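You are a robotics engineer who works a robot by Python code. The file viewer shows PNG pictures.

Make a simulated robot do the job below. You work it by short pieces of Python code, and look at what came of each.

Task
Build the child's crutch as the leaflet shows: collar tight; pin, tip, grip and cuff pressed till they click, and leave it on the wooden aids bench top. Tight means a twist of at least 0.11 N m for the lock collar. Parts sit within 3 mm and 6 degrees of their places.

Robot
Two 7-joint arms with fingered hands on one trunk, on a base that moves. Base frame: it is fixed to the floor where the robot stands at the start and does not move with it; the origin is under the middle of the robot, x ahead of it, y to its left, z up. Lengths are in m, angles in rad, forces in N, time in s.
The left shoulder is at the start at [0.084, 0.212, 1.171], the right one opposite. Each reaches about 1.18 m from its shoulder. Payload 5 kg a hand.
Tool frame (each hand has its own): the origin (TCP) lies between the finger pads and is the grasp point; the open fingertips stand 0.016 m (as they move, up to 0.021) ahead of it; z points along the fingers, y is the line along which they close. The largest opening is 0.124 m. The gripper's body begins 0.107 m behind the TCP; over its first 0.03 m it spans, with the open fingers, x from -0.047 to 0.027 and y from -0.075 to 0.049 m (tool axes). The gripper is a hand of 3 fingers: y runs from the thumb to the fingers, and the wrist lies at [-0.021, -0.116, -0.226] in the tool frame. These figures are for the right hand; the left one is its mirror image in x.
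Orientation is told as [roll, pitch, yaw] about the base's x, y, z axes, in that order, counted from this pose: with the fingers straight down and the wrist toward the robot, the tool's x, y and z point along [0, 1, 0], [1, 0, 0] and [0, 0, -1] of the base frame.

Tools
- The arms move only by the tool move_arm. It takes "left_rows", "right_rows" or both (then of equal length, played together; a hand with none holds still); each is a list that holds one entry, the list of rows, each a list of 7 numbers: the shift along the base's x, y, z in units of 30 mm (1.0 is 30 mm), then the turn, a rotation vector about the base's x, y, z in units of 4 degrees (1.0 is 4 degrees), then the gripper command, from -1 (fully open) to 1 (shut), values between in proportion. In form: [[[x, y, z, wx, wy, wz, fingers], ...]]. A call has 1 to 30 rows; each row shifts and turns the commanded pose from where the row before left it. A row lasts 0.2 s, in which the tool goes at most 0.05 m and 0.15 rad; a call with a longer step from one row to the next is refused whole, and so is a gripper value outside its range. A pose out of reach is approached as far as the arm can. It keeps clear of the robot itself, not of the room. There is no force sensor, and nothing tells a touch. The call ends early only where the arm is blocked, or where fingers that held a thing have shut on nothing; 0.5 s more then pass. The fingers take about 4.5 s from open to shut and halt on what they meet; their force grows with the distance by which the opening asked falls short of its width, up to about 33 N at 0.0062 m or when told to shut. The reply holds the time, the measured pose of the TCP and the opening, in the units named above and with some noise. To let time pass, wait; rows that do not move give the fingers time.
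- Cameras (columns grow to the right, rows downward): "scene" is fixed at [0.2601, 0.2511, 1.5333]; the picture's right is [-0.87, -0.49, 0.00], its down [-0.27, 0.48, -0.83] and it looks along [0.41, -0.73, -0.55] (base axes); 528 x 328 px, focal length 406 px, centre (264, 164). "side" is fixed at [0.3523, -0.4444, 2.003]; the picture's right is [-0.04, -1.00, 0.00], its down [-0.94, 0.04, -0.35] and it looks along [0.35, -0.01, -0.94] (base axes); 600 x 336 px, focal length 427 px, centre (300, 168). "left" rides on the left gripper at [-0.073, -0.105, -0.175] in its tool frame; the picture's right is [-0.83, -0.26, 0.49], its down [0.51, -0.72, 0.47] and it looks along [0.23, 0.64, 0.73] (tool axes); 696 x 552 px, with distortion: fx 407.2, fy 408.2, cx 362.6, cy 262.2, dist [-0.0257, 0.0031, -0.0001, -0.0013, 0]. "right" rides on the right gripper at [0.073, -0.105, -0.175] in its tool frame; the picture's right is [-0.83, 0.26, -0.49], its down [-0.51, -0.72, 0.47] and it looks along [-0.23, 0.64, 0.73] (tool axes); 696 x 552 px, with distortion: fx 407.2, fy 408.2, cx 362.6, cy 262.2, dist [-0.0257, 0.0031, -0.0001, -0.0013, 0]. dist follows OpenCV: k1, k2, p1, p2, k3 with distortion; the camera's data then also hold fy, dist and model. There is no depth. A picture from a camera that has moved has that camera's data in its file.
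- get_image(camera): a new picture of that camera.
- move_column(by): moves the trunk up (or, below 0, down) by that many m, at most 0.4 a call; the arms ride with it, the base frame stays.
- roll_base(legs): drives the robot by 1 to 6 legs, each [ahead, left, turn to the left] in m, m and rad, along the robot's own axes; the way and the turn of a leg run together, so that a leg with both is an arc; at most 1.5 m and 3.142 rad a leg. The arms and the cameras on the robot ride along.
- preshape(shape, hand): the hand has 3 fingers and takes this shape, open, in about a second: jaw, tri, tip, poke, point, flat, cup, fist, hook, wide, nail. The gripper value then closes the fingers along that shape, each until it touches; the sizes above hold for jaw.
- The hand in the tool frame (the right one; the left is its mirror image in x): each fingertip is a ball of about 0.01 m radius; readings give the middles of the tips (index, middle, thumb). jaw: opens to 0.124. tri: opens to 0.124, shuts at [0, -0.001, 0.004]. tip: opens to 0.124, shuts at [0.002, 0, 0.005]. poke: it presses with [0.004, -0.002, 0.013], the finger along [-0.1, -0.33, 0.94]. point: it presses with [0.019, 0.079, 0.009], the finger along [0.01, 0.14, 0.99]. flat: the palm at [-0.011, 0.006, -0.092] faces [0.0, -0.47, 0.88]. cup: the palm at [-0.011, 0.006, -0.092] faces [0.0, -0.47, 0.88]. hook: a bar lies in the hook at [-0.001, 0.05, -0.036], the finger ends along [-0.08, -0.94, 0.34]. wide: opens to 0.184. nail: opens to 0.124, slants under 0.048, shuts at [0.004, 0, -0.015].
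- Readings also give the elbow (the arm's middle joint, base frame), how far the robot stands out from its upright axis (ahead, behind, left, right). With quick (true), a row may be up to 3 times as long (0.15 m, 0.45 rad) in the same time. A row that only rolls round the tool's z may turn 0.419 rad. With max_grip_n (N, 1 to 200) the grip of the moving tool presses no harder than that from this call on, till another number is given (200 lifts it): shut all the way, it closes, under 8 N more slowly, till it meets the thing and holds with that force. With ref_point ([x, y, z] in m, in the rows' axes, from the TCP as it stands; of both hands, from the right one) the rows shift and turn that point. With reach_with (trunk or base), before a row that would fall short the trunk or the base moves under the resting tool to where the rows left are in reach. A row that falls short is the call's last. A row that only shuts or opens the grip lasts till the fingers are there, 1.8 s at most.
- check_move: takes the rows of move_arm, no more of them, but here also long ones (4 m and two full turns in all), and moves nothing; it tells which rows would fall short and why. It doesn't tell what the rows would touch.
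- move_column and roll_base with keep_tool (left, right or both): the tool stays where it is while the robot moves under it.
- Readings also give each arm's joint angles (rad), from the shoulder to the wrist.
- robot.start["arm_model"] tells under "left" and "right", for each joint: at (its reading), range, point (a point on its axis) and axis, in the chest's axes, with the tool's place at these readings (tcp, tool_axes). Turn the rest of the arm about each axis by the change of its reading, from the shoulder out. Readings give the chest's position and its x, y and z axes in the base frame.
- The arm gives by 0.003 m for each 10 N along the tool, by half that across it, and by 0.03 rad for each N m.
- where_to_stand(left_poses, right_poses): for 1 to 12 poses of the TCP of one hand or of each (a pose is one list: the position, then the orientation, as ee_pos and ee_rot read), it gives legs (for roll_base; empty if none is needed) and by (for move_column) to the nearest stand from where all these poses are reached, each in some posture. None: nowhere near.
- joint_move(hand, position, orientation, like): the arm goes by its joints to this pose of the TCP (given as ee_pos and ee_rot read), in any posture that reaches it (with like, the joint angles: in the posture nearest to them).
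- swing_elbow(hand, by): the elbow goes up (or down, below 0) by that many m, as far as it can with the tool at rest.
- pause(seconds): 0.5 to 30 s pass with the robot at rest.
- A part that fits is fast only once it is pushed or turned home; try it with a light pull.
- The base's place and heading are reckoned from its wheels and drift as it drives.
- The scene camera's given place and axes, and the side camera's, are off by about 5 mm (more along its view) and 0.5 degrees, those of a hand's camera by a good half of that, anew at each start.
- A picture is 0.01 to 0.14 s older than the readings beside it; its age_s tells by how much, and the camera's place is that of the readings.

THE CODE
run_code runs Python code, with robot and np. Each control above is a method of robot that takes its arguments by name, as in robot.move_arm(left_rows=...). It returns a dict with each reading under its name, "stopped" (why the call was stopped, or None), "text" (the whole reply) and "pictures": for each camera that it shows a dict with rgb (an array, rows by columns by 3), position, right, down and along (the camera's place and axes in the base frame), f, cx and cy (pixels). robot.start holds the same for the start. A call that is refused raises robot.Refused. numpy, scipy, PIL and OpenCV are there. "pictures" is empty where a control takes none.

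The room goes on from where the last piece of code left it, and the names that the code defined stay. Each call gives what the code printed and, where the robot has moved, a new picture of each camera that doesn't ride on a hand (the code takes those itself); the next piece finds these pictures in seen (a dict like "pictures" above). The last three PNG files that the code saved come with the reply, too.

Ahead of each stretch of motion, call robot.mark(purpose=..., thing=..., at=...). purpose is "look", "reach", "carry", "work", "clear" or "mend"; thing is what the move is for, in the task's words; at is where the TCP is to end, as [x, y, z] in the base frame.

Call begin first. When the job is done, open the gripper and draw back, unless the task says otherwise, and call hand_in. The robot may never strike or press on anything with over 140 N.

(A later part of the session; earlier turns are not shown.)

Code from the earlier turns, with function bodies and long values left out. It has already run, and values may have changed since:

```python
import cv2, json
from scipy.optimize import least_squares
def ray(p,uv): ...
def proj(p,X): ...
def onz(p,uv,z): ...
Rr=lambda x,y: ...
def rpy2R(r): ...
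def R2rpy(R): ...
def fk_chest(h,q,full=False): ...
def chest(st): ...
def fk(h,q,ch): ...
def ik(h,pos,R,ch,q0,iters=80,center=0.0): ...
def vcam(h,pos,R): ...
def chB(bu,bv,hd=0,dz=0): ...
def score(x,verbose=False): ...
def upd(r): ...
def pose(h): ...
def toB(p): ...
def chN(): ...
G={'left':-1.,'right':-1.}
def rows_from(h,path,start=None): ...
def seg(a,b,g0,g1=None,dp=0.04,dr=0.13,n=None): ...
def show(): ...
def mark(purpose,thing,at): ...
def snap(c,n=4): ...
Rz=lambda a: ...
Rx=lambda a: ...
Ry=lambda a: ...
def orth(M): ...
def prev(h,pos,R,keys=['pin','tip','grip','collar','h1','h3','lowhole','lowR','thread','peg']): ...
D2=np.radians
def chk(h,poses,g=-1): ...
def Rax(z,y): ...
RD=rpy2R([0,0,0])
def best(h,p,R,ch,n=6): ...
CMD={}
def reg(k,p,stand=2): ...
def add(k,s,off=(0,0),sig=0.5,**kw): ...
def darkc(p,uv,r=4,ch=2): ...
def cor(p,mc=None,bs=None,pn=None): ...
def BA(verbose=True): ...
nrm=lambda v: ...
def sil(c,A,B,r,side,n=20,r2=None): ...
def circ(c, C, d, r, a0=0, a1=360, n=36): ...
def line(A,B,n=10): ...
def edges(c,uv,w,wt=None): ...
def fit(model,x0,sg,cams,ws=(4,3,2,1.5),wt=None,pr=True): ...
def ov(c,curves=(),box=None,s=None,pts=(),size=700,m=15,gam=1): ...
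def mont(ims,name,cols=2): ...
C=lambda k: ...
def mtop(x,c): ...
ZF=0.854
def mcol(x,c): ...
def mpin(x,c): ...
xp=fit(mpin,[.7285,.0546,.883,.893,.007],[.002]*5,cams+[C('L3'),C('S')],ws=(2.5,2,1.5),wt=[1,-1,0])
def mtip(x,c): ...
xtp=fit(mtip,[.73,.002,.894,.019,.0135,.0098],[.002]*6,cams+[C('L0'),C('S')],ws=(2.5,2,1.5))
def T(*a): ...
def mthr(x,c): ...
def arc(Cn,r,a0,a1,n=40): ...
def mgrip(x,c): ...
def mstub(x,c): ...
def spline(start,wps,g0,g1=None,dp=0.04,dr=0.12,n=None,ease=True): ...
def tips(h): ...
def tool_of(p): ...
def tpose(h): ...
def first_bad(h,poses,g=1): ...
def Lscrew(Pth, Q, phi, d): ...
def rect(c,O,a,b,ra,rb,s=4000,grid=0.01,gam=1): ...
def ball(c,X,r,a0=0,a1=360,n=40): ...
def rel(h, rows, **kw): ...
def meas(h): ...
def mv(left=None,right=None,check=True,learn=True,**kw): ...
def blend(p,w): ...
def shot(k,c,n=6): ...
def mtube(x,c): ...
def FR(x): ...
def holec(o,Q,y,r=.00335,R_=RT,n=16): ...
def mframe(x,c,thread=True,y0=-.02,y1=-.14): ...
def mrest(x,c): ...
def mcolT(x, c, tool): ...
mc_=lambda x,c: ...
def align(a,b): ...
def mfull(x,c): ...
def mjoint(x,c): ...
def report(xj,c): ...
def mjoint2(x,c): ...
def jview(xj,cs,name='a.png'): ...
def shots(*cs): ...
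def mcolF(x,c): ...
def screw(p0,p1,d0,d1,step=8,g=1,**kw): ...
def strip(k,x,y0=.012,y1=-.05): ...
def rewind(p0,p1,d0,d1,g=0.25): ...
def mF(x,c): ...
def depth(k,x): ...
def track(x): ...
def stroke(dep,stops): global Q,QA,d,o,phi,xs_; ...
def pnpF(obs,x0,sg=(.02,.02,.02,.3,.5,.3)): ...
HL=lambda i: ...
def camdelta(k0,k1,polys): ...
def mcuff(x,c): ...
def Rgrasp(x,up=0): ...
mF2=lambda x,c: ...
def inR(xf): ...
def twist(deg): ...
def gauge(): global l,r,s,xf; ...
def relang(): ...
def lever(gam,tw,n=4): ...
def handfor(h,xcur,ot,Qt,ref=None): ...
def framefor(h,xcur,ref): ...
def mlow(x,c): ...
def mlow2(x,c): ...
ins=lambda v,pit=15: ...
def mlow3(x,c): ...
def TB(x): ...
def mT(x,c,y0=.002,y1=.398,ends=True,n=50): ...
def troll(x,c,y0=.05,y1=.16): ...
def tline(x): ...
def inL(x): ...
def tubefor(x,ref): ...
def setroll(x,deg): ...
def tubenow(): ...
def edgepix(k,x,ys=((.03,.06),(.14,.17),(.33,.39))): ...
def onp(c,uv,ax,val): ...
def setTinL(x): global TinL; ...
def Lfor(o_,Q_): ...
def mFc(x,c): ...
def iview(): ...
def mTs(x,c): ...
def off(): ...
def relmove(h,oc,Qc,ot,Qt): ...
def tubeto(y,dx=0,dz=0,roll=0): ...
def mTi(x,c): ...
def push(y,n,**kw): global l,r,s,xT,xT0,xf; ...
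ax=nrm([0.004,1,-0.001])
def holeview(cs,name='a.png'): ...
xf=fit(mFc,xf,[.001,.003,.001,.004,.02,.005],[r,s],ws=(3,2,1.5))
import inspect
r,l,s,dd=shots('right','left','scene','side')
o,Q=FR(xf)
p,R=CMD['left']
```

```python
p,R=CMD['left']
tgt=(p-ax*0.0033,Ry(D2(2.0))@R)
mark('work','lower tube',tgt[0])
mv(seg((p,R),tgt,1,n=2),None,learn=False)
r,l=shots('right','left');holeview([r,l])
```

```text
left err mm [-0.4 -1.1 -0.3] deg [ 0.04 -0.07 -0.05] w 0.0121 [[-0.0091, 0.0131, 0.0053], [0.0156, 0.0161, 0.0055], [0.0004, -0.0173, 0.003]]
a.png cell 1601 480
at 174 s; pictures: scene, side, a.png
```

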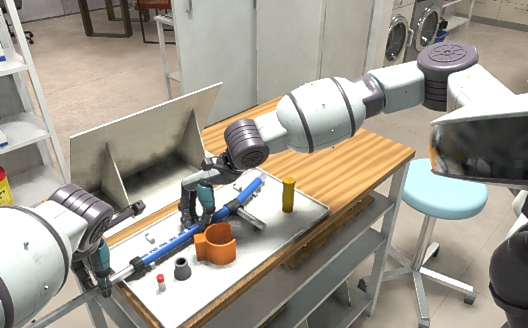

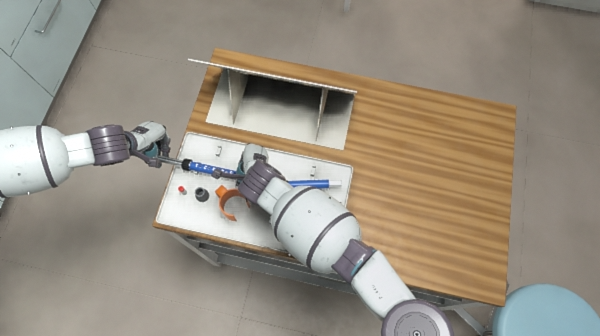

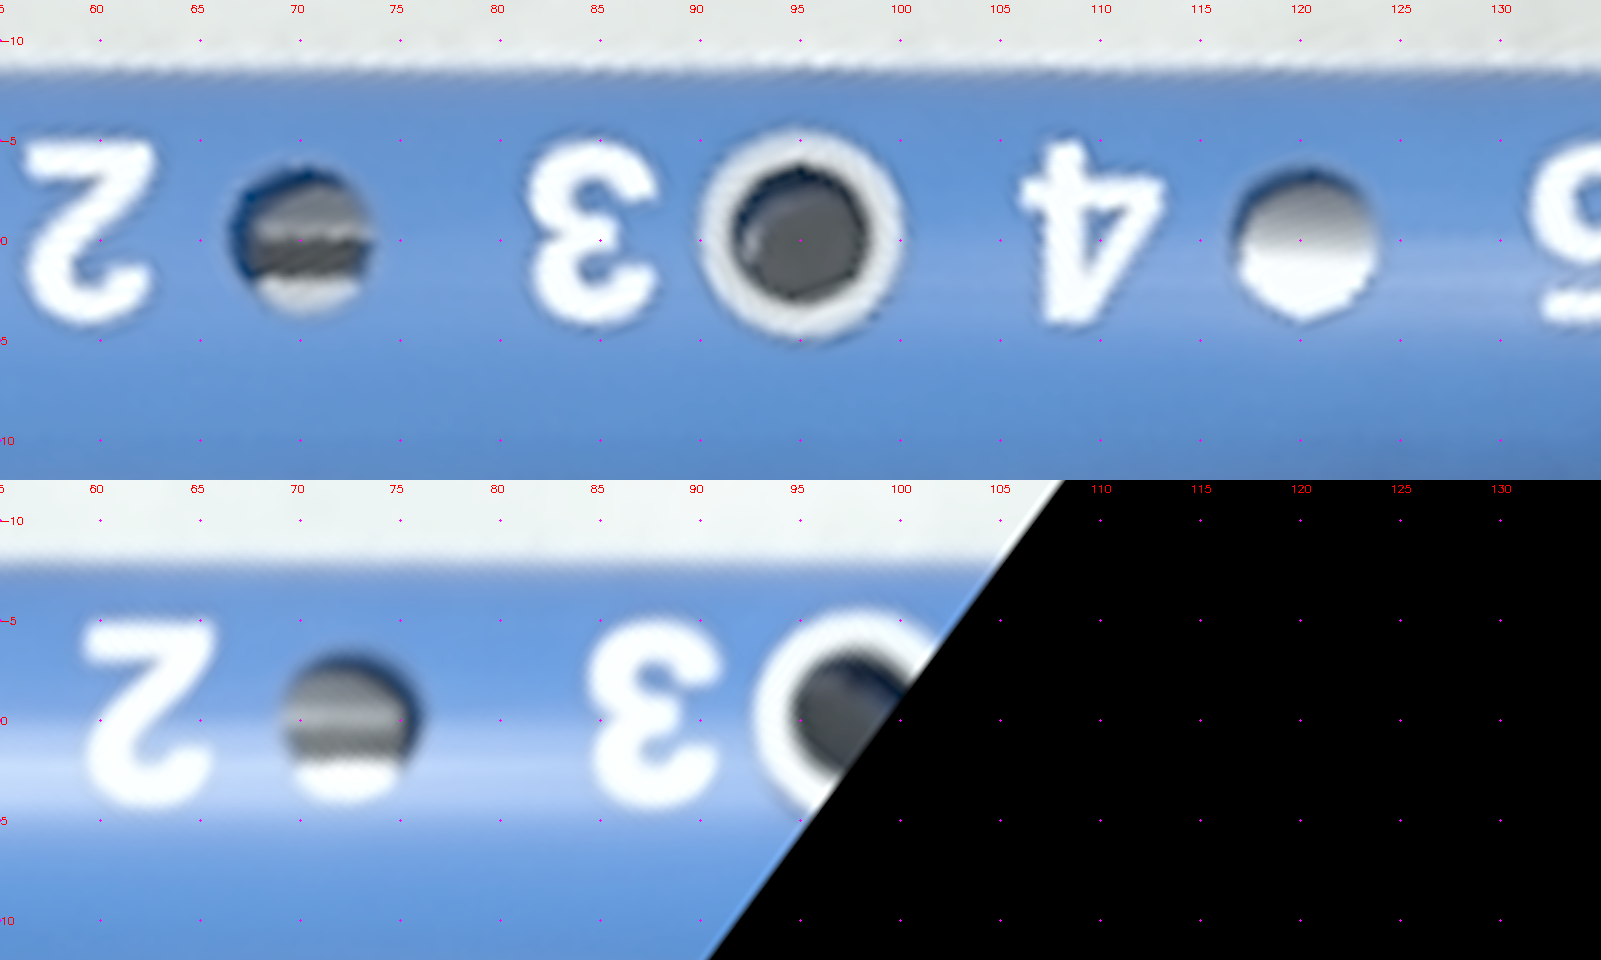

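```python
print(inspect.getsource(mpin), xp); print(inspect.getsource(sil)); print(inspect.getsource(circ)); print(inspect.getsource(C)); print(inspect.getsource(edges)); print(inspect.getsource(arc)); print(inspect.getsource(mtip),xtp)
ks=[]
import collections
store=[v for k,v in globals().items() if isinstance(v,dict) and 'R70' in v]
print(len(store))
for k in store[0]:
    if k[0] in 'LR':
        try:
            c=C(k); X=np.array([0.7263,0.0528,0.888]); uv=proj(c,X); d=np.array(c['position'])-X
            if 20<uv[0]<676 and 20<uv[1]<532 and -d@np.array(c['along'])>0 and np.linalg.norm(d)<.4: ks.append(k); print(k,uv.round(),d.round(3))
        except Exception as e: print(k,e)
```

```text
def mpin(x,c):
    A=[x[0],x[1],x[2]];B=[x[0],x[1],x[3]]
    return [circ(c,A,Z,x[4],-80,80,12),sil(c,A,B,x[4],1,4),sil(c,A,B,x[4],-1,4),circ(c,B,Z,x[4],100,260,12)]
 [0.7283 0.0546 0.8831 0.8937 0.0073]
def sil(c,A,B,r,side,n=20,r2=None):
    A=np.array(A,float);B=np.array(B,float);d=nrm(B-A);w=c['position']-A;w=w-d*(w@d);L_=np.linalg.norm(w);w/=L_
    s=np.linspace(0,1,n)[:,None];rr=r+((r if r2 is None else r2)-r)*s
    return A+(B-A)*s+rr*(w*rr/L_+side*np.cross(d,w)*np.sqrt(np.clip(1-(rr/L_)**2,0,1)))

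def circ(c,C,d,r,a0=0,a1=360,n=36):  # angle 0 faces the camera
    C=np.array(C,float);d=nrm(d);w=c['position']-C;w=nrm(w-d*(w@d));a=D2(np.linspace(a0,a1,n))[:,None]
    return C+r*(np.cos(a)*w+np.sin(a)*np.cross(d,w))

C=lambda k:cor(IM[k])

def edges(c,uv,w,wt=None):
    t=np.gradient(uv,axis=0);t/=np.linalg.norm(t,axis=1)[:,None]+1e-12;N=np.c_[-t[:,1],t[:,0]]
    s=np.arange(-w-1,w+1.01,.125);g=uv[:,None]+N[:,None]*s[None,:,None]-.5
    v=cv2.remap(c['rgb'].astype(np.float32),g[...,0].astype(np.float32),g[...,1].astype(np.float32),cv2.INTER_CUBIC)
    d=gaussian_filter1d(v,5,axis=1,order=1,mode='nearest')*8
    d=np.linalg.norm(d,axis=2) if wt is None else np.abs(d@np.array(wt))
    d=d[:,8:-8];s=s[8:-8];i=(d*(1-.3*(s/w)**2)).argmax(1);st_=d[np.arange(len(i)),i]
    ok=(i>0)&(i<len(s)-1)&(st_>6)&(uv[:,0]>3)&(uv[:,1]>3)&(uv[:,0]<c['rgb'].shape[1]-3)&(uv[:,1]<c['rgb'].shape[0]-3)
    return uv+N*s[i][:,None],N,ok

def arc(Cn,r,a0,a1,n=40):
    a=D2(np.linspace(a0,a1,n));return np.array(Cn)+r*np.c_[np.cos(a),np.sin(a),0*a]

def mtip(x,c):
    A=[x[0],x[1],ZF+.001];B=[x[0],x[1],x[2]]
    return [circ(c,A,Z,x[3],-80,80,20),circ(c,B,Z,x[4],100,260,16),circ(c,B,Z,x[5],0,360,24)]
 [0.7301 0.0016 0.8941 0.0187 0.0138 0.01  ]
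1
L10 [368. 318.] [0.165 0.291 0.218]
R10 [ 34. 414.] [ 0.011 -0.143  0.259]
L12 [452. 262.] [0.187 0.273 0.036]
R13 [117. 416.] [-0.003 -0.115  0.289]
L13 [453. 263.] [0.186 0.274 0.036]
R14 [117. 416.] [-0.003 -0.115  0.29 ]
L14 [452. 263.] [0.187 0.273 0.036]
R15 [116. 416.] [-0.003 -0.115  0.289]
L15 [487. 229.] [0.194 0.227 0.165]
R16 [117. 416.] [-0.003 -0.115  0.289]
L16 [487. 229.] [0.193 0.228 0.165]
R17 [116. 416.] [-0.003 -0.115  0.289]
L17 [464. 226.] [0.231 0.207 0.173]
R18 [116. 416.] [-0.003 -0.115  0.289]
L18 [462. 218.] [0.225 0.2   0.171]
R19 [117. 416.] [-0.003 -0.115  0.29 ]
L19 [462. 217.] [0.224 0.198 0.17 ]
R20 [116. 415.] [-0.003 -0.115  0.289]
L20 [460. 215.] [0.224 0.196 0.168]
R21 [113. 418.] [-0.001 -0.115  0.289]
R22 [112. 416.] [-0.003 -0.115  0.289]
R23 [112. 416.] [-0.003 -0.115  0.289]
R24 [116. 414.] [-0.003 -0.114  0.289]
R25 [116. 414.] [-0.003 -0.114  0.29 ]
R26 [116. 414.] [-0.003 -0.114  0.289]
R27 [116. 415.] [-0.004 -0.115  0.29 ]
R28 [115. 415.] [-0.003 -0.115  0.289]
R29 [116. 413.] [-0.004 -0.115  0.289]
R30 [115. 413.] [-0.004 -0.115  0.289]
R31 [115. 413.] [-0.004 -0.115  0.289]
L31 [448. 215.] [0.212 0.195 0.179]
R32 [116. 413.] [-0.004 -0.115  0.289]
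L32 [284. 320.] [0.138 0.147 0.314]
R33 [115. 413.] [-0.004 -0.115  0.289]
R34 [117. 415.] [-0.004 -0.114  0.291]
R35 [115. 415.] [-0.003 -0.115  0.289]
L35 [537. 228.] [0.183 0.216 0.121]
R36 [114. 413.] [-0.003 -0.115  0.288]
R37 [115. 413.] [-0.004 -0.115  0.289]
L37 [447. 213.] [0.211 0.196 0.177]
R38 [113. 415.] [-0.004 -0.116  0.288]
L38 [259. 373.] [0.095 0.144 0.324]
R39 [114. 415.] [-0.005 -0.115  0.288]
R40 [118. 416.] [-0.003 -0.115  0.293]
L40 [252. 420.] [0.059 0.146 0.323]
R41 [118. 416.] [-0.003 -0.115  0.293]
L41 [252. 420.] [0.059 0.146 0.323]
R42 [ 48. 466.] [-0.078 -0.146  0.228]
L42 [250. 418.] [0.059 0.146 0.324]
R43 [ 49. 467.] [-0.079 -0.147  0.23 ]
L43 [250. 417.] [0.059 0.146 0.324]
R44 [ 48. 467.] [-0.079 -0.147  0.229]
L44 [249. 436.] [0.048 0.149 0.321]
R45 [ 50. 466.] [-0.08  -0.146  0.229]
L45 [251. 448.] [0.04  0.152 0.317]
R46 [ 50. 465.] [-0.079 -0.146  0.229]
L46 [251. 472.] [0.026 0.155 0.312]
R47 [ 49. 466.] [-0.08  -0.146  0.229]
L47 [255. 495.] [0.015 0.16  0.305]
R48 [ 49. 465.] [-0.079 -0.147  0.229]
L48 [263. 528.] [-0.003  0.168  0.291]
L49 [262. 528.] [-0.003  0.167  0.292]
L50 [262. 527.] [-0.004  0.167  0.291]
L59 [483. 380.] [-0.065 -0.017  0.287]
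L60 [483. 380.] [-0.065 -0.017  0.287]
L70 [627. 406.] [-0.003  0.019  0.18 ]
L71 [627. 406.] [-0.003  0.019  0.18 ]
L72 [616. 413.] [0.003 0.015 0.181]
at 174 s; pictures: none, as the robot has not moved
```

```python
cs=[C(k) for k in ['L13','L37','L40','R20','R44','L59','L72']]
xp=fit(mpin,[0.7263,0.0528,0.883,0.8935,0.007],[.002,.002,.002,.002,.001],cs)
mont([ov(c,mpin(xp,c),pts=[[xp[0],xp[1],ZF]],size=480,m=10) for c in cs],'a.png',4)
for yaw in (-10,-15,-20,-25,-30):
    R=Rz(D2(yaw))@Ry(D2(-3))@RD
    print(yaw,first_bad('left',[((0.80,0.14,0.94),pose('left')[1]),((0.7263,0.0528,0.93),R),((0.7263,0.0528,0.895),R),((0.7263,0.0528,0.94),R),((0.801,-0.03,0.94),R),((0.801,-0.03,0.895),R)]))
```

```text
fit [0.7258 0.0533 0.8825 0.8952 0.0075] sd(e-3) [0.06 0.06 0.18 0.17 0.05] n 221 med 0.6
a.png cell 470 469
-10 (None, '')
-15 (None, '')
-20 (None, '')
-25 (None, '')
-30 (None, '')
at 174 s; pictures: scene, side, a.png
```

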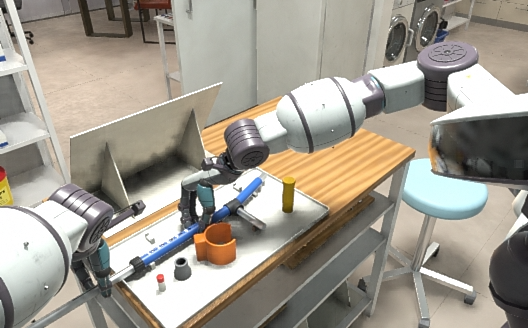

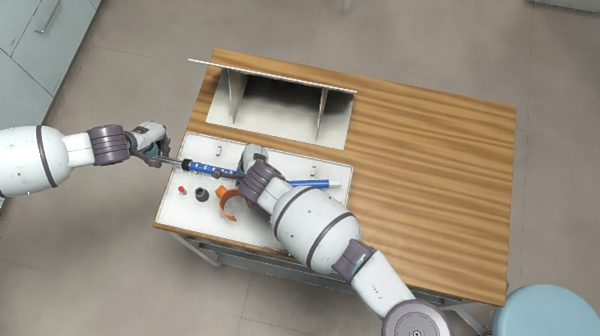

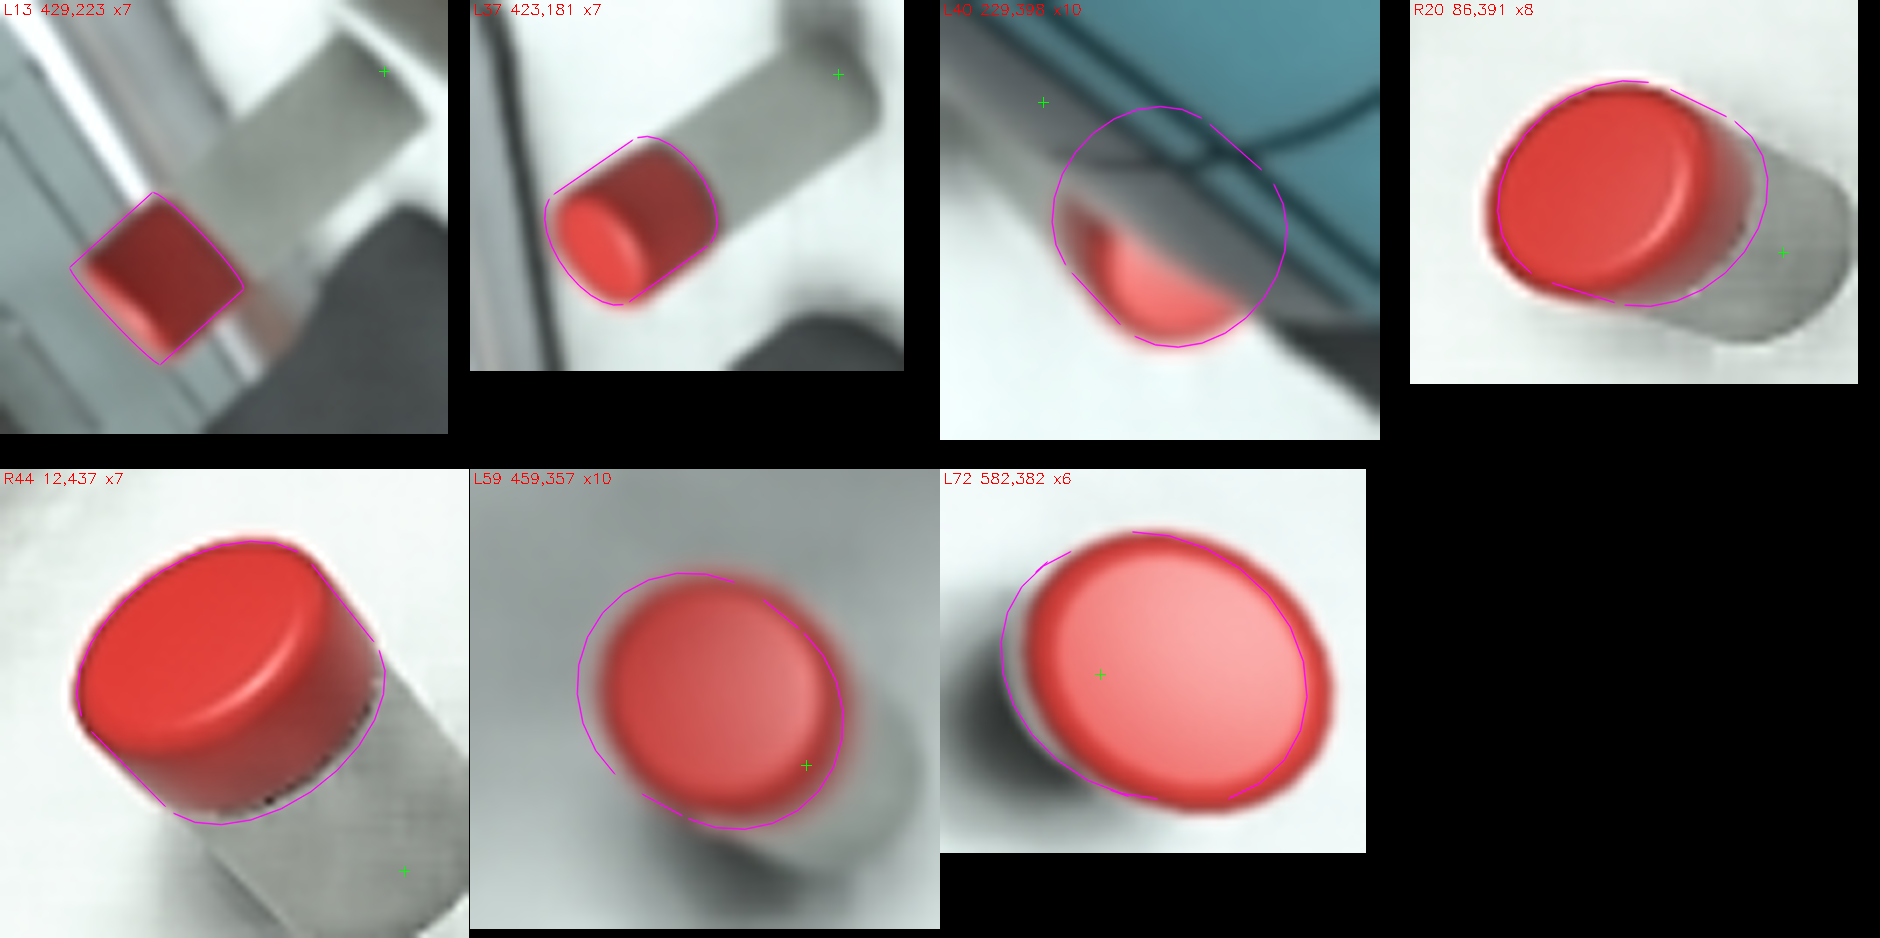

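```python
for yaw in (0,20):
    R=Rz(D2(yaw))@Ry(D2(-3))@RD
    print(yaw,first_bad('left',[((0.80,0.14,0.94),pose('left')[1]),((0.801,-0.03,0.94),R),((0.801,-0.03,0.895),R)]))
RP=Rz(D2(-22))@Ry(D2(-3))@RD
PIN=np.array([0.7260,0.0522,0.8908])
offP=np.array([0.0025,0.0005,0.0045])
pg=PIN-RP@offP; print(pg)
p,R=CMD['left']
mark('clear','lower tube',p+[0,0,.04])
mv([(p,R,0.38)],None,learn=False)
mark('reach','pin',pg)
path=spline((p,R),[(p+[-0.003,-0.003,.04],R),(pg+[0.01,0.012,.04],RP),(pg+[0,0,.022],RP)],0.38,dp=.03)
mv(path,None)
r,l,s=shots('right','left','scene');holeview([r])
mont([ov(c,mpin(xp,c),pts=list(tips('left')),size=600,m=40) for c in (r,l,s)],'b.png',3)
```

```text
0 (None, '')
20 (2, 'row 3 (row 3: the arm would meet the other arm; short by 0.034 m and 0.0 rad; the ')
[0.7244 0.0502 0.8953]
left err mm [-0.1 -0.9 -0.1] deg [ 0.13 -0.13  0.  ] w 0.0378 [[-0.0097, 0.0285, 0.0047], [0.0166, 0.0286, 0.0054], [-0.0003, -0.0312, 0.0033]]
left err mm [-1.  -0.8  0. ] deg [-0.08 -0.01  0.15] w 0.038 [[-0.0097, 0.0285, 0.0047], [0.0166, 0.0286, 0.0054], [-0.0012, -0.0296, 0.0033]]
a.png cell 1601 480
b.png cell 475 537
at 177 s; pictures: scene, side, a.png, b.png
```

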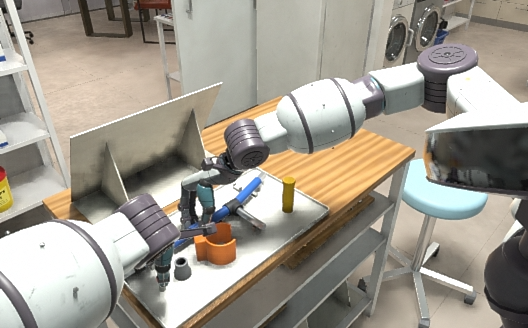

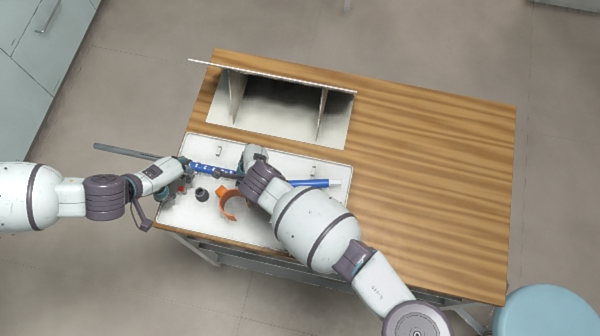

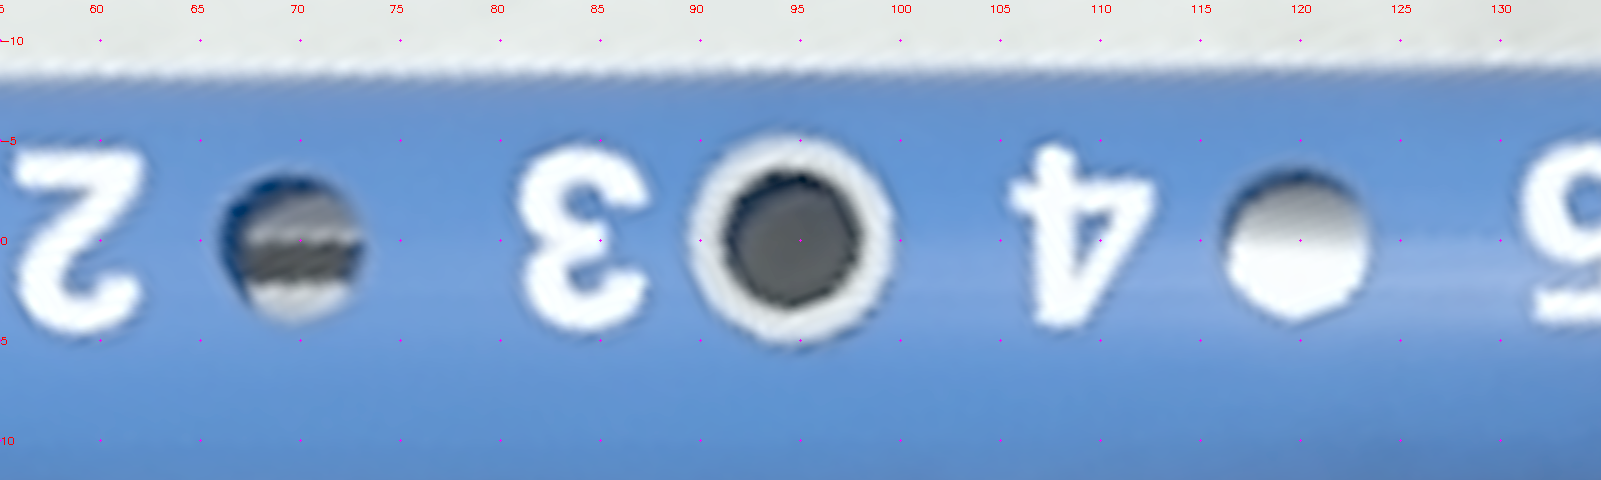

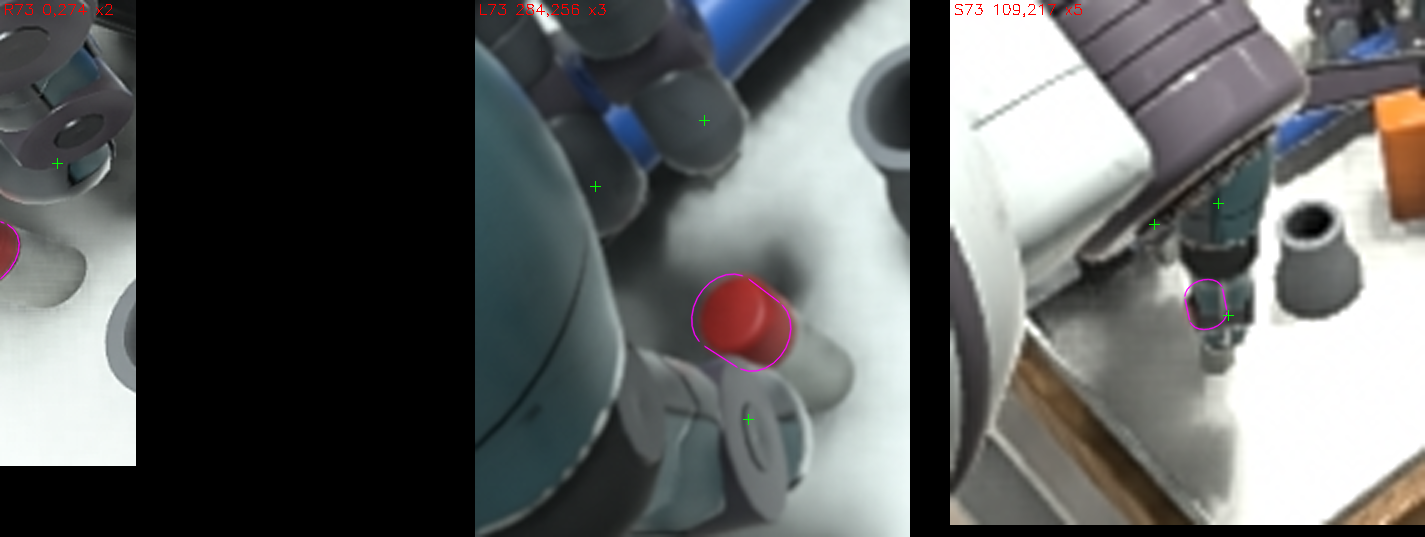

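```python
PIN=np.array([0.7264,0.0520,0.8905]);pg=PIN-RP@offP
mv(seg(CMD['left'],(pg,RP),0.38,0.55,n=3),None)
mv([(CMD['left'][0],CMD['left'][1],1)],None,learn=False,max_grip_n=10)
r,l=shots('right','left')
print(tips('left'))
mont([ov(c,mpin(xp,c),pts=list(tips('left')),size=700,m=40) for c in (r,l)],'b.png',3)
```

```text
left err mm [-0.1  0.3  0.1] deg [-0.22  0.1   0.15] w 0.0286 [[-0.0093, 0.0206, 0.0041], [0.016, 0.0234, 0.0042], [-0.0007, -0.02, 0.0028]]
left err mm [ 0.2 -0.3 -0. ] deg [-0.19  0.06  0.12] w 0.0053 [[-0.0078, 0.0107, 0.0049], [0.0152, 0.0117, 0.0054], [-0.0003, -0.0152, 0.0033]]
[array([0.7319, 0.0391, 0.8901]), array([0.7415, 0.06  , 0.8896]), array([0.7107, 0.0557, 0.8903])]
b.png cell 605 635
at 180 s; pictures: scene, side, b.png
```

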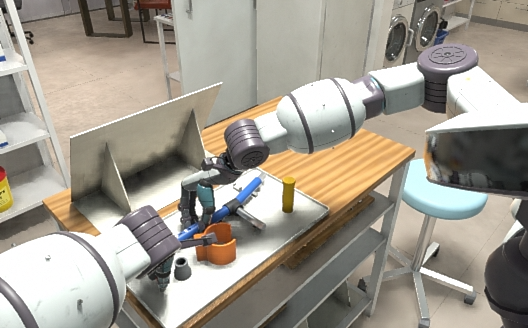

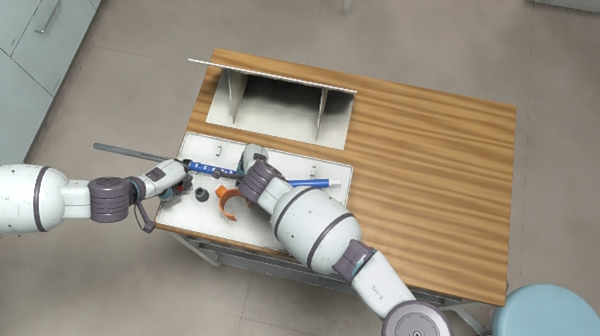

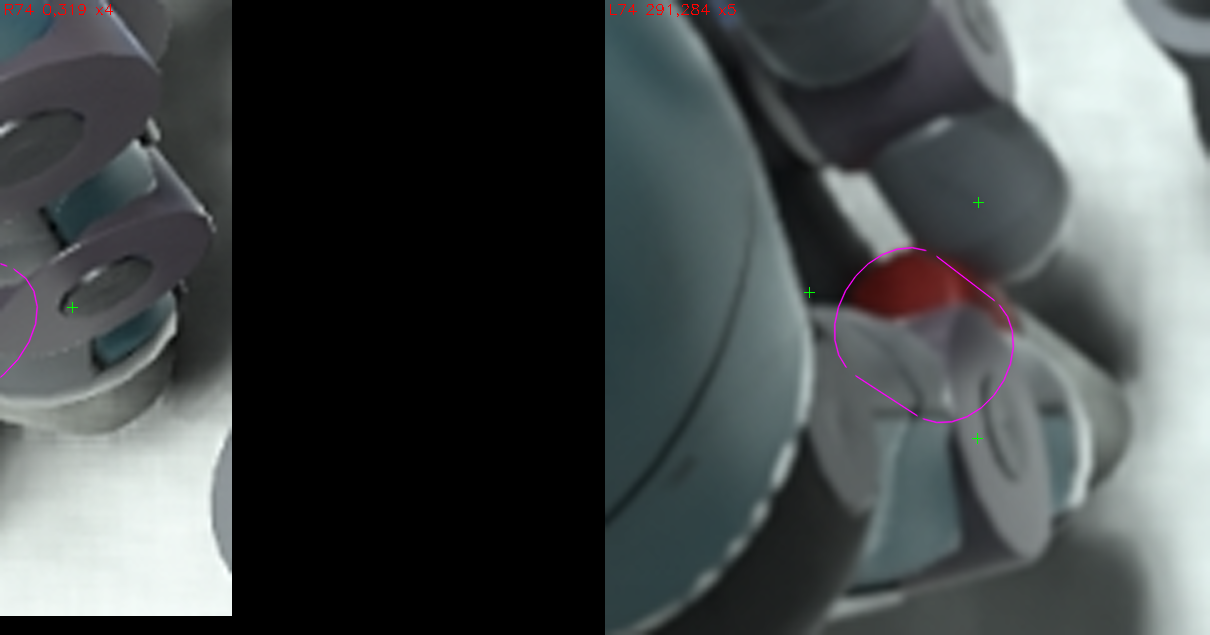

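```python
o,Q=FR(xf);H3=o+Q@np.array([0,-0.0947,0.0118]);print(H3)
p,R=CMD['left']
RP2=Rz(D2(-12))@Ry(D2(-2))@RD
pa=H3+[0,0,0.028+0.0077+0.008]-RP2@offP
mark('carry','pin',pa)
path=seg((p,R),(p+[0,0,.032],R),1,n=5)
path+=spline(path[-1][:2],[(p+[0.008,-0.005,.046],R),(pa+[-.01,.012,.004],RP2),(pa,RP2)],1,dp=.022)
mv(path,None)
r,l,s=shots('right','left','scene')
def pinnow(off=offP):
    p,R=meas('left');return p+R@off
c0=pinnow()
mont([ov(c,[np.array([c0,c0-[0,0,.0357]])],pts=list(tips('left'))+[H3],size=800,m=30) for c in (r,l)],'b.png',3)
```

```text
[ 0.8006 -0.0264  0.8897]
left err mm [ 0.1  0.8 -1.1] deg [ 0.26 -0.07 -0.15] w 0.0059 [[-0.0091, 0.0105, 0.004], [0.0162, 0.0118, 0.0042], [0.0006, -0.0146, 0.0041]]
b.png cell 726 675
at 183 s; pictures: scene, side, b.png
```

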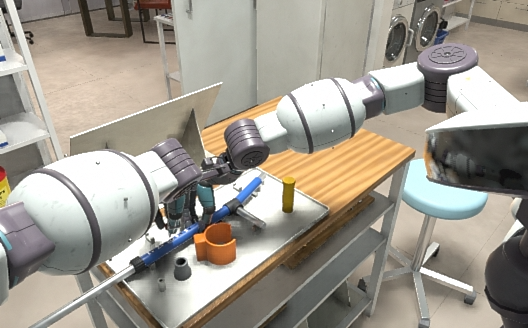

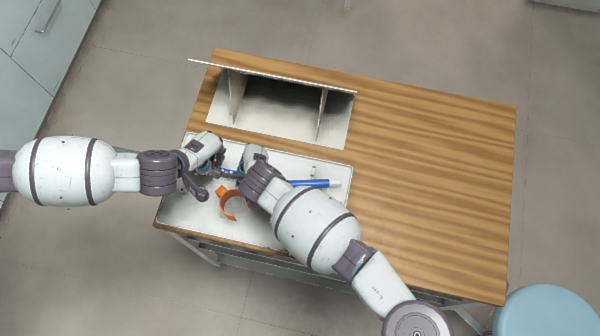

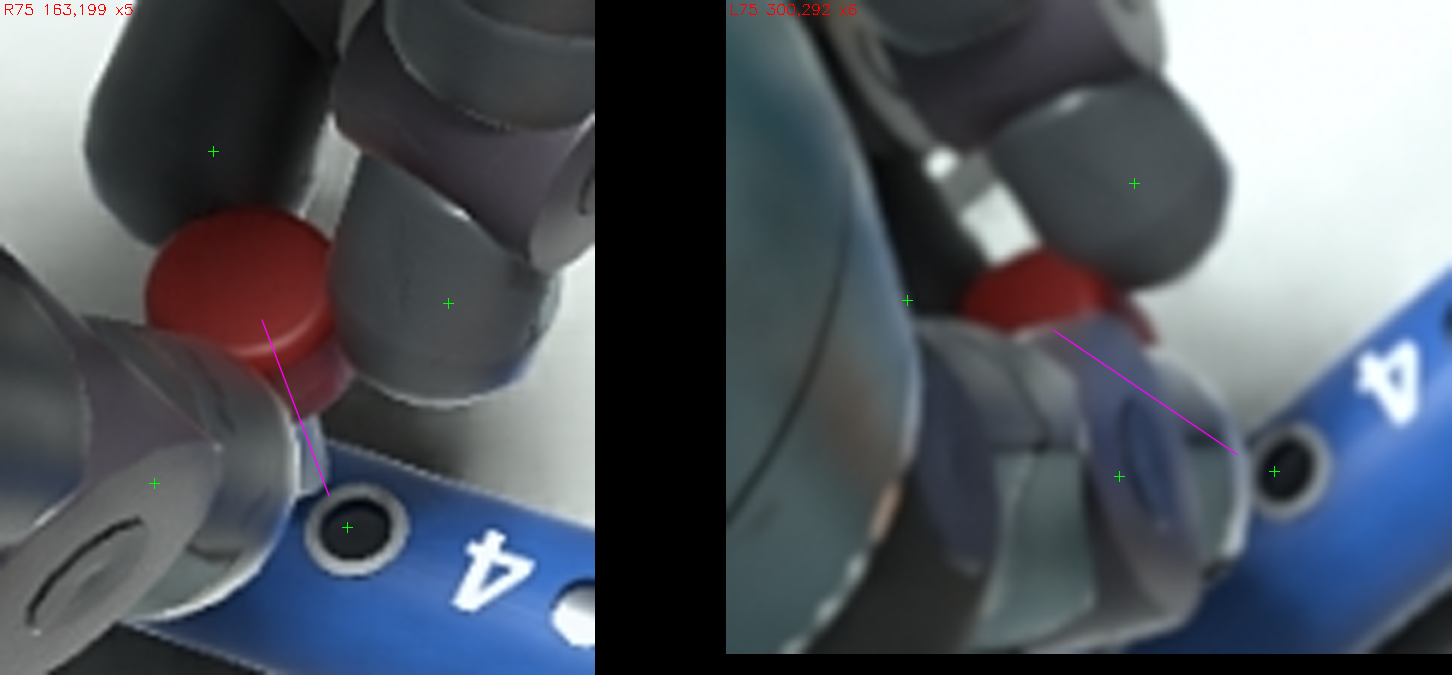

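```python
def avgshot(cam,n=8):
    cs=[shots(cam)[0] for i in range(n)]
    c=dict(cs[-1]);c['rgb']=np.mean([x['rgb'].astype(float) for x in cs],0).round().astype(np.uint8);return c
r=avgshot('right');l=avgshot('left');s=avgshot('scene');dd=avgshot('side')
print(proj(s,H3),proj(dd,H3))
mont([ov(r,box=(180,230,260,325),s=9,gam=.6),ov(l,box=(340,330,430,410),s=9,gam=.6),ov(s,box=(150,200,215,260),s=12,gam=.6,pts=[H3,c0]),ov(dd,box=(195,140,255,200),s=12,gam=.6,pts=[H3,c0])],'a.png',2)
```

```text
[171.3939 239.5724] [216.9025 169.7977]
a.png cell 810 855
at 183 s; pictures: a.png
```

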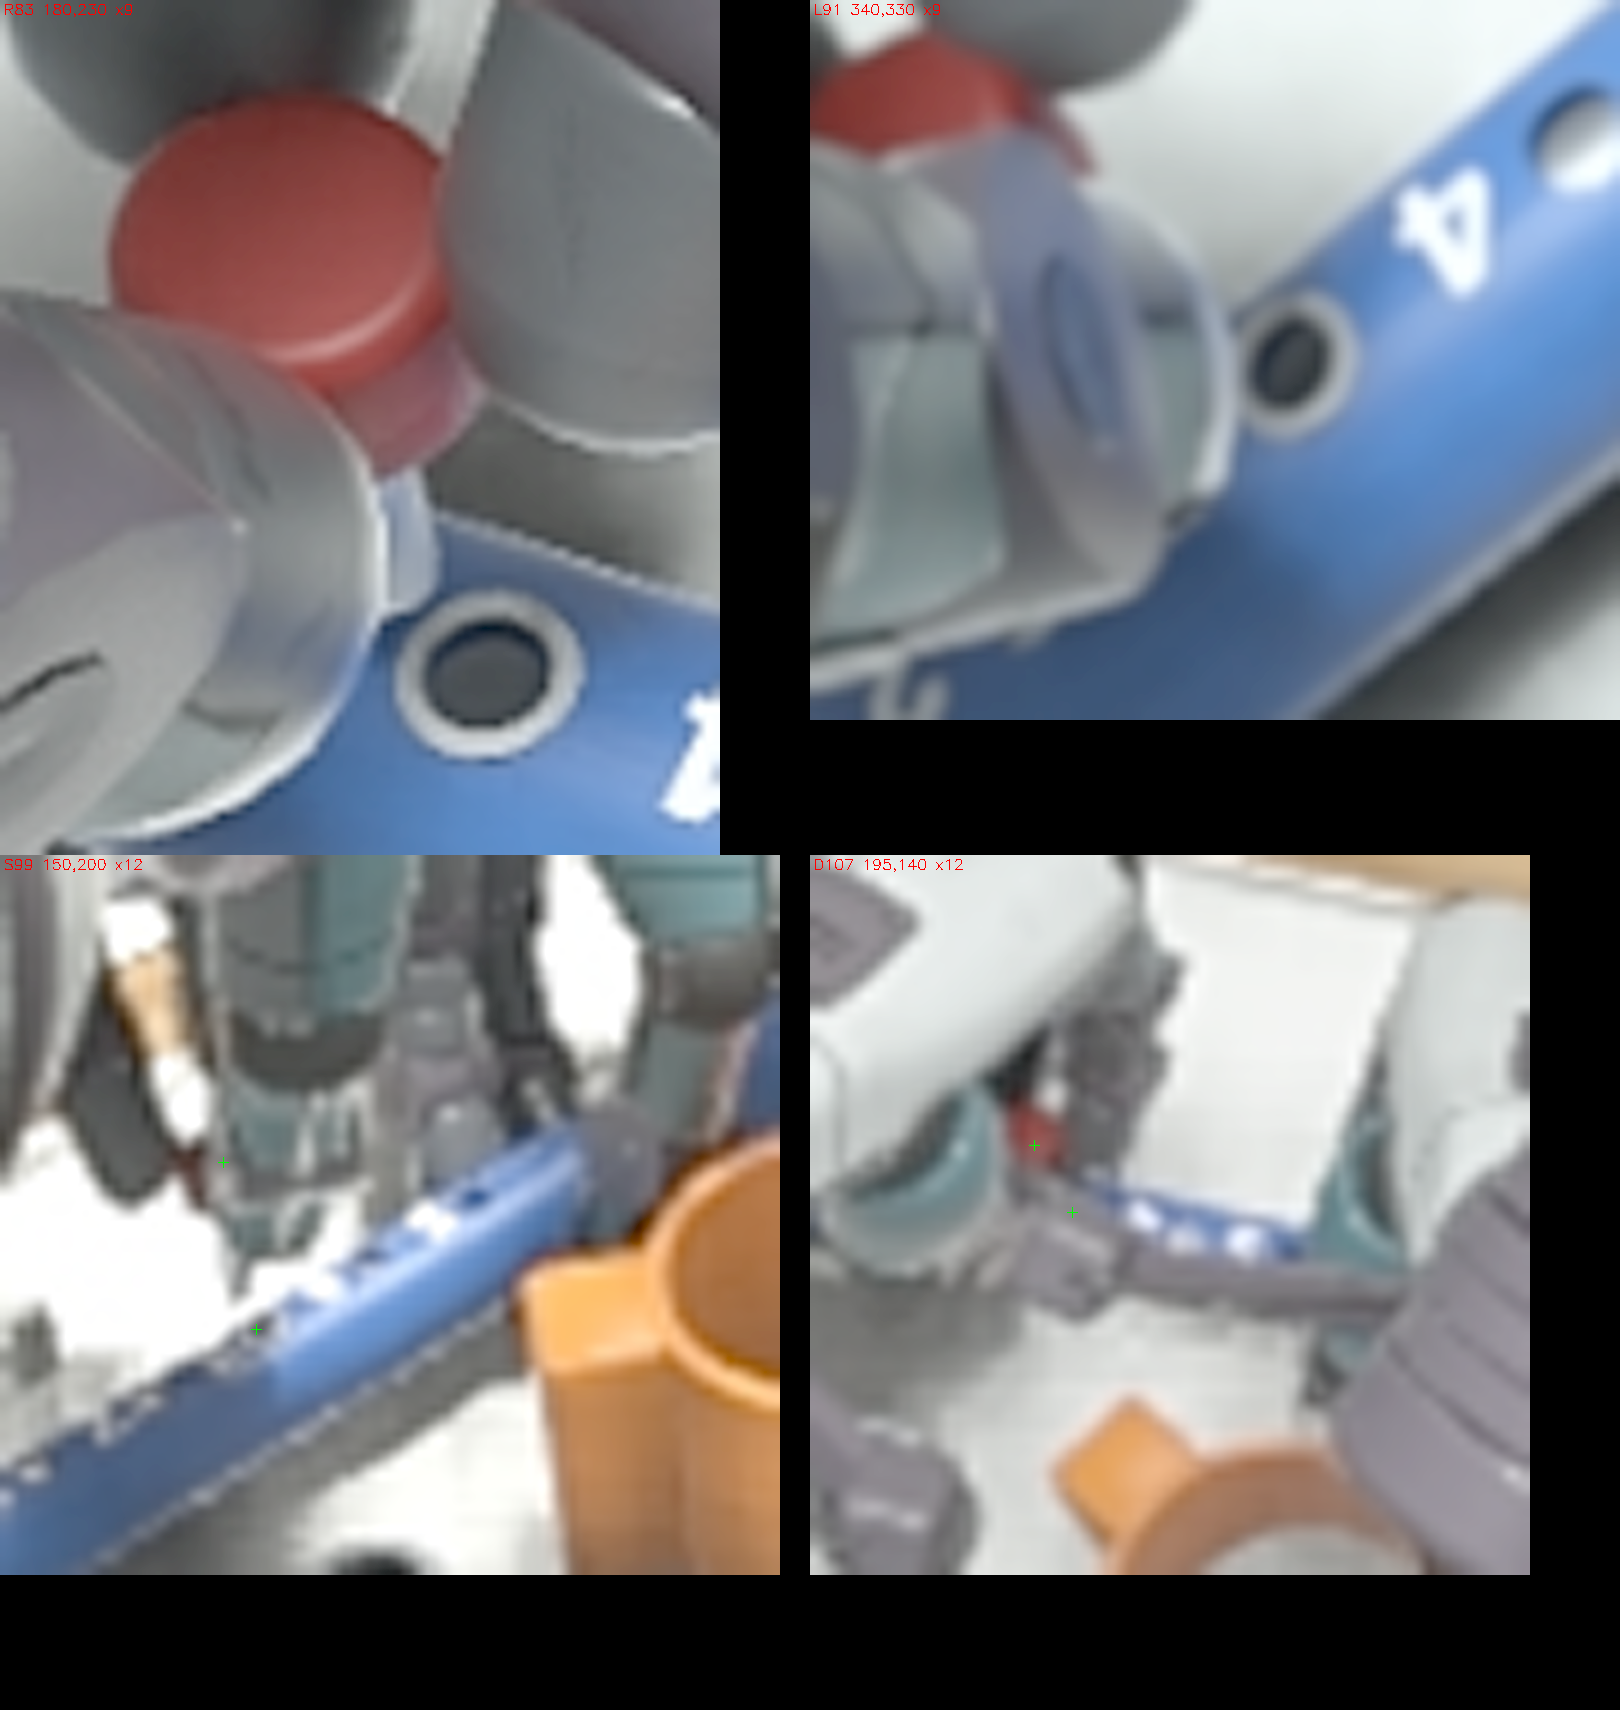

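```python
from scipy.spatial import ConvexHull
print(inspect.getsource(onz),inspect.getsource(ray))
def shiftcam(c,uv,X):
    c=dict(c);Y=onz(c,uv,X[2]);c['position']=np.array(c['position'])+(X-Y);return c
def px(pts,box,s,off=(0,0)): return (np.array(pts,float)-off)/s+box
def hulld(c,X,pts):
    uv=proj(c,X);E=ConvexHull(uv).equations;return (pts@E[:,:2].T+E[:,2]).max(1)
def revol(o,d,prof,n=90):
    d=nrm(d);a=nrm(np.cross(d,[.3,.5,.81]));b=np.cross(d,a);t=np.linspace(0,2*np.pi,n,endpoint=False)[:,None]
    return np.vstack([o+d*s+r*(a*np.cos(t)+b*np.sin(t)) for s,r in prof])
def hullc(c,X):
    uv=proj(c,X);v=ConvexHull(uv).vertices;return X[np.r_[v,v[0]]]
r2=shiftcam(r,px((490,675),(180,230),9),H3);l2=shiftcam(l,px((1292,362),(340,330),9,(810,0)),H3)
print(r2['position']-r['position'],l2['position']-l['position'])
Rh=px([(110,260),(125,195),(165,138),(230,102),(295,92),(360,102),(410,128),(440,160),(118,303),(385,476),(420,462),(455,435),(478,400)],(180,230),9)
Rs=px([(418,475),(428,510),(437,548),(437,575),(425,598),(395,612)],(180,230),9)
Lh=px([(812,105),(850,68),(930,35),(1035,92),(1070,125),(1092,165)],(340,330),9,(810,0))
def pinm(x):
    o=x[:3];d=nrm([x[3],x[4],-1]);rh=x[6];hh=x[7]
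    return o,d,revol(o,d,[(-hh,rh-.0012),(-hh+.00035,rh-.00035),(-hh+.0012,rh),(-.0005,rh),(0,rh-.0005)]),revol(o,d,[(0,x[8]),(x[5]-.003,x[8]),(x[5],x[8]*.6)])
x0=np.r_[c0-[0,0,.0077],0,0,.026,.007,.012,.0028];sg=np.array([.002,.002,.0012,.06,.06,.0015,.0003,.0005,.0003])
def f(y):
    o,d,Hd,Sh=pinm(x0+y*sg)
    return np.r_[y,hulld(r2,Hd,Rh)/.3,hulld(r2,Sh,Rs)/.3,hulld(l2,Hd,Lh)/.6]
q=least_squares(f,np.zeros(9),diff_step=None);xP=x0+q.x*sg;print(xP,q.fun.round(1));cov=np.linalg.inv(q.jac.T@q.jac);print(np.sqrt(np.diag(cov))*sg)
o,d,Hd,Sh=pinm(xP);print('tip-H3',o+d*xP[5]-H3,'head',o-H3)
sm=np.random.multivariate_normal(q.x,cov,300);print(np.std([pinm(x0+y*sg)[0]+pinm(x0+y*sg)[1]*(x0+y*sg)[5] for y in sm],0))
mont([ov(c,[hullc(c,Hd),hullc(c,Sh)],box=b,s=s_,gam=.6,pts=[H3]) for c,b,s_ in((r2,(180,230,260,325),9),(l2,(320,330,420,410),8),(s,(150,200,215,260),12))],'a.png',2)
```

```text
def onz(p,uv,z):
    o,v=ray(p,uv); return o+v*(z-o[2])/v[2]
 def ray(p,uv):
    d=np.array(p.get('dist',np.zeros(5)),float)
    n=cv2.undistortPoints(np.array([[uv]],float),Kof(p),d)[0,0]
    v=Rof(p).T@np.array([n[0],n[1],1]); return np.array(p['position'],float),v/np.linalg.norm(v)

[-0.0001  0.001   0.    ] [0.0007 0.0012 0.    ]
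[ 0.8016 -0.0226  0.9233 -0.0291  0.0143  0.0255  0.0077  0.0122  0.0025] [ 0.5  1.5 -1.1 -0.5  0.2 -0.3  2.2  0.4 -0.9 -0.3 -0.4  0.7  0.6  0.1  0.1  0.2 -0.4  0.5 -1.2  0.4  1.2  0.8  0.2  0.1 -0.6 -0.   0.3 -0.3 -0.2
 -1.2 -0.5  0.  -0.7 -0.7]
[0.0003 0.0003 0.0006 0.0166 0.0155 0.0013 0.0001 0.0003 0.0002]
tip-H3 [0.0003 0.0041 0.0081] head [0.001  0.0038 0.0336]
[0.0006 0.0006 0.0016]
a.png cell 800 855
at 183 s; pictures: a.png
```

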